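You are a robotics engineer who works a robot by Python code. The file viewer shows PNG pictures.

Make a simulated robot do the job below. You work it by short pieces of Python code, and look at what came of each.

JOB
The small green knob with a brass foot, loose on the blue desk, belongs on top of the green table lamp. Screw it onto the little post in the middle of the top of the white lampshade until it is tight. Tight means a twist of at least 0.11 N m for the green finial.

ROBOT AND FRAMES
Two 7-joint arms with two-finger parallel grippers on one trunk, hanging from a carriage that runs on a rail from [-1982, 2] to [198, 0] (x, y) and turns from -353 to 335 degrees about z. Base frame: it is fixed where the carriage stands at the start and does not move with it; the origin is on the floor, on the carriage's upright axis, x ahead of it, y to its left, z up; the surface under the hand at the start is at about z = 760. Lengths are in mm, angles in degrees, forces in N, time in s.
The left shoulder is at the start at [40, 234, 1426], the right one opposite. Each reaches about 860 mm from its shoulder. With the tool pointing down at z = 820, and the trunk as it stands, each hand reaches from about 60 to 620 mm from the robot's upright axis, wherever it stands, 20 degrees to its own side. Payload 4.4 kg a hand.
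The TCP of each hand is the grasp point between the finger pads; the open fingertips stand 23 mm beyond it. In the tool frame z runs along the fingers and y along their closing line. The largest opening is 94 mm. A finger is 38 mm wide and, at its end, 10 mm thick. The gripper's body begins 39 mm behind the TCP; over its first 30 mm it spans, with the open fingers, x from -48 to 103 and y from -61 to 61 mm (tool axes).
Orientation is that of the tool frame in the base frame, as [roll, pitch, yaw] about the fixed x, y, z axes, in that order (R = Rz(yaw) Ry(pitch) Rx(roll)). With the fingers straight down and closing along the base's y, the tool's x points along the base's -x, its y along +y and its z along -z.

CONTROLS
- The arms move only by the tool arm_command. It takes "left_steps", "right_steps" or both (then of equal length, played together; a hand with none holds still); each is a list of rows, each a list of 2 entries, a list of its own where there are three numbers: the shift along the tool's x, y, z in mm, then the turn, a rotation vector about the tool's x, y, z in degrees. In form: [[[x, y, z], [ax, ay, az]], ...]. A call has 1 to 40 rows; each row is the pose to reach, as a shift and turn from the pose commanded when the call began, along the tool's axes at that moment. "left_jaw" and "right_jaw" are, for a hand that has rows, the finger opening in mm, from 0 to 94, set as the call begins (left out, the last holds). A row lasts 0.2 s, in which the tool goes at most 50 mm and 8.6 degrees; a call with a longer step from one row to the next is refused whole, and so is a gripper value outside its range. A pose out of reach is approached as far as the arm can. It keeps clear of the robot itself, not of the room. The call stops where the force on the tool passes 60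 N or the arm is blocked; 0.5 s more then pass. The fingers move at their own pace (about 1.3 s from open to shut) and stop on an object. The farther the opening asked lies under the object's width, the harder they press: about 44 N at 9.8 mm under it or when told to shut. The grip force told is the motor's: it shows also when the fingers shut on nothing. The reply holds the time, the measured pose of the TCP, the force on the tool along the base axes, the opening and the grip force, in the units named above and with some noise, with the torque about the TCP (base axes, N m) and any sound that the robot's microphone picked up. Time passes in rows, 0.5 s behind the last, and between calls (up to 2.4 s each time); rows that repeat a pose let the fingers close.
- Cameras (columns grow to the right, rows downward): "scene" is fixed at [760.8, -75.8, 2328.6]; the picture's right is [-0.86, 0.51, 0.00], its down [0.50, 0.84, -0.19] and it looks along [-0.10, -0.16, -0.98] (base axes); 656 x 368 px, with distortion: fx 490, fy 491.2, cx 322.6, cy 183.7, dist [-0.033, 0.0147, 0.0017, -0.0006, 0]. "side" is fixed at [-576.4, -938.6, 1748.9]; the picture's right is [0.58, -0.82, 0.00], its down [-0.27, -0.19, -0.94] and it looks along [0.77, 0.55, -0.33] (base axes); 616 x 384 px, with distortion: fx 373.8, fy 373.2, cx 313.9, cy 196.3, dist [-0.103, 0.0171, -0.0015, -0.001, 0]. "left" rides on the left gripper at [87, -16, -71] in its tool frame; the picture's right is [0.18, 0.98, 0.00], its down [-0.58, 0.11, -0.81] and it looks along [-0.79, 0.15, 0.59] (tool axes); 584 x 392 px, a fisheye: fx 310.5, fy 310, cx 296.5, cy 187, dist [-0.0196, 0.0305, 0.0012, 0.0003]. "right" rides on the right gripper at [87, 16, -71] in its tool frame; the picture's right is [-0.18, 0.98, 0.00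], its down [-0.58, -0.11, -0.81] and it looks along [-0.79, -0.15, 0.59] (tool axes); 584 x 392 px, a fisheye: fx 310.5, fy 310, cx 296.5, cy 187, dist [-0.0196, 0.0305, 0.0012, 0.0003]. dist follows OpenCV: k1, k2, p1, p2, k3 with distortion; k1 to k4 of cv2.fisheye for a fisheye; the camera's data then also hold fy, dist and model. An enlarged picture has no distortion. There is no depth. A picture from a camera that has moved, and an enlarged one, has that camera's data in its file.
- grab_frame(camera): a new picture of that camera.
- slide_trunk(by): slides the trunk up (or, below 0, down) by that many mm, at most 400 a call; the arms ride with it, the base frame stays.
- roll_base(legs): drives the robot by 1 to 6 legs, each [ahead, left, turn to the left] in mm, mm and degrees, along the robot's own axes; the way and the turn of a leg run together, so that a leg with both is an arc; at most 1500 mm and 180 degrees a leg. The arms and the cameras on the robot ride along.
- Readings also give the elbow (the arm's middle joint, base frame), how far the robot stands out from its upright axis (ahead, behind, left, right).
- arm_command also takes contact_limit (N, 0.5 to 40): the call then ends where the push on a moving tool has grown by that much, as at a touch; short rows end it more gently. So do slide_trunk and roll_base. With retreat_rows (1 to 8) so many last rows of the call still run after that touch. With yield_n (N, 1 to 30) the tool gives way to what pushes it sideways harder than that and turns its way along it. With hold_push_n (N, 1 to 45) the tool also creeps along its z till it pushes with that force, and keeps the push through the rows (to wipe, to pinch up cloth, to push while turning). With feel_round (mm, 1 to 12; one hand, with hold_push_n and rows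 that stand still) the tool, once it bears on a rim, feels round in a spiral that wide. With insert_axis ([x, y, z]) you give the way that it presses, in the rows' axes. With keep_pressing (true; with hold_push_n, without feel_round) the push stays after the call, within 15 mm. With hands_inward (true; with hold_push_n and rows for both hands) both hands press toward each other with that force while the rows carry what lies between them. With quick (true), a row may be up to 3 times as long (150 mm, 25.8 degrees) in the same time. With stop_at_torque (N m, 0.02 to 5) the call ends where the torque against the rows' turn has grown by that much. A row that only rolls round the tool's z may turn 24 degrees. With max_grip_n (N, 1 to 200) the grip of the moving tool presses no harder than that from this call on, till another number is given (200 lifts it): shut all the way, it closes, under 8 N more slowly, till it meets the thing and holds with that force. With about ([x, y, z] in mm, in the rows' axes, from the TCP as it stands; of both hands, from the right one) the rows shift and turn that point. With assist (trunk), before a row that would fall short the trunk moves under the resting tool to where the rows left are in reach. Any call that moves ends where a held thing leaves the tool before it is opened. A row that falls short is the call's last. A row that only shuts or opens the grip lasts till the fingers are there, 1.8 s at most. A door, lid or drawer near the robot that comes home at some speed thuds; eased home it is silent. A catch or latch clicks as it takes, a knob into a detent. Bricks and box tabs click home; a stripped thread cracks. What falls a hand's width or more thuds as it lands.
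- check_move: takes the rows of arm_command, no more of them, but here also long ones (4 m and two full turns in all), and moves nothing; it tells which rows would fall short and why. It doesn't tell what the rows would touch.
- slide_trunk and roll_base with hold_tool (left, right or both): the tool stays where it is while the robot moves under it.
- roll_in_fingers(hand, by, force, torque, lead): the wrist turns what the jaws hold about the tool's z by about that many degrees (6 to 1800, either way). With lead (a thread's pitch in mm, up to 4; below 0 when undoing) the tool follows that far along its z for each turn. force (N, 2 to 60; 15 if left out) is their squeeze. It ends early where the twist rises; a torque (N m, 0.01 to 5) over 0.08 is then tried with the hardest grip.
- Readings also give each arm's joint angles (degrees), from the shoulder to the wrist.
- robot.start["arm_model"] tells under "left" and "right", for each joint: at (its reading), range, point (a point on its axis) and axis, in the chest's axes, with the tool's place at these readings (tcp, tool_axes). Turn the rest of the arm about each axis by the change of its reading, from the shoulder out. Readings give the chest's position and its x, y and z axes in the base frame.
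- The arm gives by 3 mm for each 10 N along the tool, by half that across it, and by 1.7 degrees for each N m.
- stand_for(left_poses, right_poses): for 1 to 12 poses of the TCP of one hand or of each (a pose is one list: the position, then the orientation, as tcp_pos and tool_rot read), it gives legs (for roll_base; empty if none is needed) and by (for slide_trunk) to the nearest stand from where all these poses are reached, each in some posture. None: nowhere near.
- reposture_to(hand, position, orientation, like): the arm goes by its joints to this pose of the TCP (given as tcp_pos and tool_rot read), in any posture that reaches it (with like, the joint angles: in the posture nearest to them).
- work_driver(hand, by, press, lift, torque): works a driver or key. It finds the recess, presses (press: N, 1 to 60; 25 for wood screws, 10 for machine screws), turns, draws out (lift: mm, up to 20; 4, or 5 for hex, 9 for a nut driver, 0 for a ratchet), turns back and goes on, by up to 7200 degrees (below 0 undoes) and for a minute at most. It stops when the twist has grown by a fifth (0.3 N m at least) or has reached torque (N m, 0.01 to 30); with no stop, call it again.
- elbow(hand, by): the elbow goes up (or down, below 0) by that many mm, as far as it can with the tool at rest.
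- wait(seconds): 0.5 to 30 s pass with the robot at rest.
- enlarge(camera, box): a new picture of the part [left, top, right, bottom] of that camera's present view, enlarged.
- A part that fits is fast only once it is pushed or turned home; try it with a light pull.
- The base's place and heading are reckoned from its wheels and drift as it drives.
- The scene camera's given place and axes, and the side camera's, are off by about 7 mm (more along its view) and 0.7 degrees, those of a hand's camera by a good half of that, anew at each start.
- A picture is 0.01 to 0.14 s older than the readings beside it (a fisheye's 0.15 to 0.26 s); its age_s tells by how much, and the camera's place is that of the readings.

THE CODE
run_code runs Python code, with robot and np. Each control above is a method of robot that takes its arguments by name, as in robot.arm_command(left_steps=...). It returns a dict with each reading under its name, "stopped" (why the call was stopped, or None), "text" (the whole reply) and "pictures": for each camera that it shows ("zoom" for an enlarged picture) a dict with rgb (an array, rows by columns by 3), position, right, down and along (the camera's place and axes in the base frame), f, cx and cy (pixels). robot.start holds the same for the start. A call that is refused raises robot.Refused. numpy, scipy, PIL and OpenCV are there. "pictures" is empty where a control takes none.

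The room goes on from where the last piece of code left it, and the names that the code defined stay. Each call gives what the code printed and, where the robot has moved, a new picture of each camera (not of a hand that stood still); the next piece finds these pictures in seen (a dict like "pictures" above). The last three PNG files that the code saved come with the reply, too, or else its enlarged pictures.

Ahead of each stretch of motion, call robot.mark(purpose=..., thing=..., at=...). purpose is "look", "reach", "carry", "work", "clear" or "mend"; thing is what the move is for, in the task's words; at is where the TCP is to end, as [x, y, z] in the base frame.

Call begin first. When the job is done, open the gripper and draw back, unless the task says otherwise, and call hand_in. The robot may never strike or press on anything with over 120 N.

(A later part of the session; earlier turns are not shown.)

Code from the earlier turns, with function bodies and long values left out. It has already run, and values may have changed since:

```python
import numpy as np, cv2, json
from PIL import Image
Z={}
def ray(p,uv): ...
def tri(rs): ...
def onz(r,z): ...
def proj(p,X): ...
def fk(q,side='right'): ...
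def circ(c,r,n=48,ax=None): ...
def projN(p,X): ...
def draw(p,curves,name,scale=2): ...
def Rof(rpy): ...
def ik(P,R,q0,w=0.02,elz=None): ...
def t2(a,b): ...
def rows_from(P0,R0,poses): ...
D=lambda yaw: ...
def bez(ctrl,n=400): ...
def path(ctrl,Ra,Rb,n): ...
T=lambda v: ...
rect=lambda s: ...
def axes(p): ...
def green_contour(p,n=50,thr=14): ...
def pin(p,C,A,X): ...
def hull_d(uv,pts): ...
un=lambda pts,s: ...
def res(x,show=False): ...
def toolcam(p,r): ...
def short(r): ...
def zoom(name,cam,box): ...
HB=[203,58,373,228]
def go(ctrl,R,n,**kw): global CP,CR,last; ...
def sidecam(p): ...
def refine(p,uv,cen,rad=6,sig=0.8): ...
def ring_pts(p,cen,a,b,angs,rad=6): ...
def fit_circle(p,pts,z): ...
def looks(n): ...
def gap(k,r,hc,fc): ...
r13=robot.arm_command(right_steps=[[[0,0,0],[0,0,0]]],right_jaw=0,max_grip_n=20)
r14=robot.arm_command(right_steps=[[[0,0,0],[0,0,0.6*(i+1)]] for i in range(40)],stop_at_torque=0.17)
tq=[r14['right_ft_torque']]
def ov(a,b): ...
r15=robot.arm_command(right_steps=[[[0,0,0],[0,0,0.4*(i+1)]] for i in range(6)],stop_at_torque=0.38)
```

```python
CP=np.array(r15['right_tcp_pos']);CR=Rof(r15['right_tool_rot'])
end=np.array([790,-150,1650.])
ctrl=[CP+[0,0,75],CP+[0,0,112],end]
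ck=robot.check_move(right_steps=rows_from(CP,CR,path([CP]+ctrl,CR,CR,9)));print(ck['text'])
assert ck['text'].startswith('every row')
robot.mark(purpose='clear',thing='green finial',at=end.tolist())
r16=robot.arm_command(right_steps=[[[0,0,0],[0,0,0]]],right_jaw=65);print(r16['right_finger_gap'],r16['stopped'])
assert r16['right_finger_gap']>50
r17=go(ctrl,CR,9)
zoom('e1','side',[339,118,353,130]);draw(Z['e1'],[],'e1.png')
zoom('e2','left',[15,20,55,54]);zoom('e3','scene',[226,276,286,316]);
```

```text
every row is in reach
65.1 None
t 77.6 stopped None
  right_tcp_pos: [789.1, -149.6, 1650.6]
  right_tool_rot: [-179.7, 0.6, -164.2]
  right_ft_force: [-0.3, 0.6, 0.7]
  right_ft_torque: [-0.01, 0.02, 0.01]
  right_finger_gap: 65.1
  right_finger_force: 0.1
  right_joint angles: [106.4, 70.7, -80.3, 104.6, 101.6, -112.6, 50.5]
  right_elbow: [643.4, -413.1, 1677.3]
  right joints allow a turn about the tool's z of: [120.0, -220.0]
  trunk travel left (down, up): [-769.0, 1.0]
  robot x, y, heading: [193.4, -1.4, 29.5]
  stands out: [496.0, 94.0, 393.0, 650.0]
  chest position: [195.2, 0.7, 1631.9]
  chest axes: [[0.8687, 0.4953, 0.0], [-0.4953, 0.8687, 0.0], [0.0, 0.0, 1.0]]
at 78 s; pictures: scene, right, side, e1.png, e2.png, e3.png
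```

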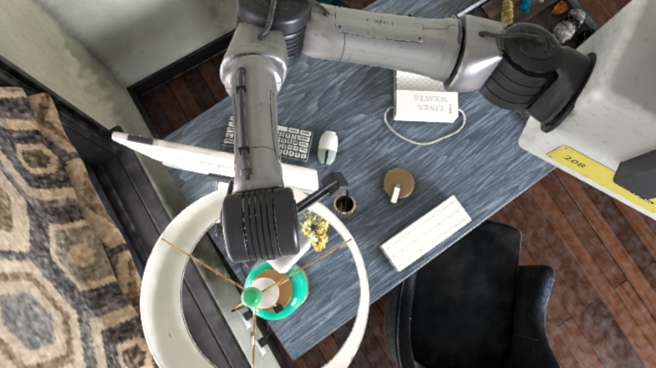

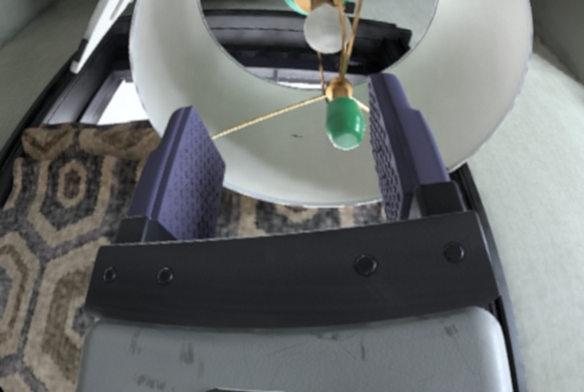

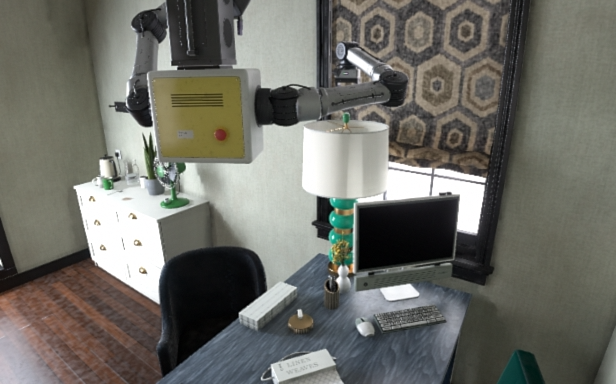

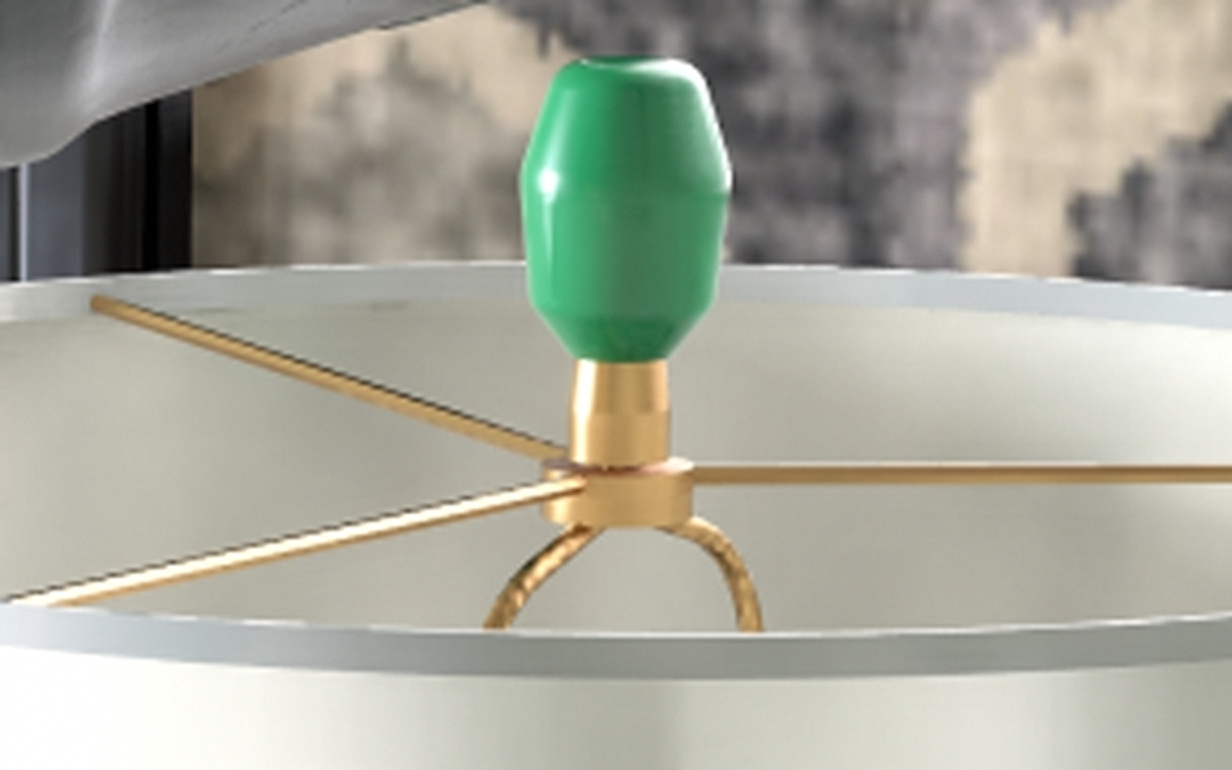

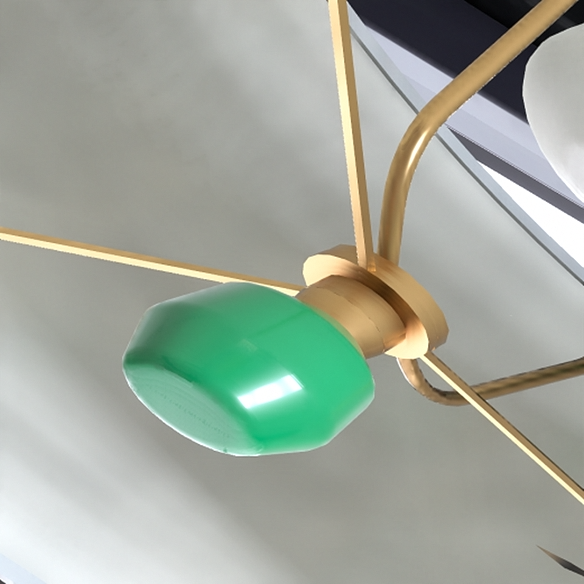

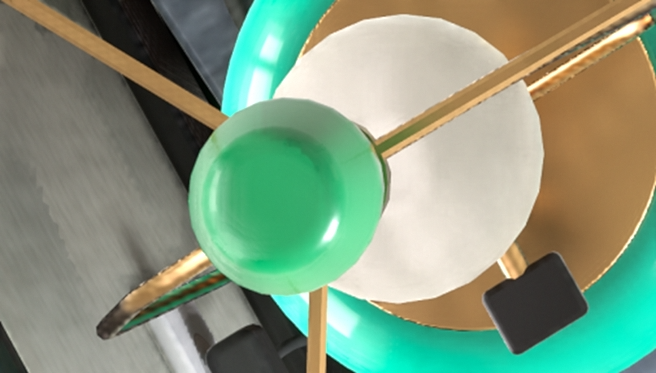

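Request:
hand_in()

```text
Handed in.
```

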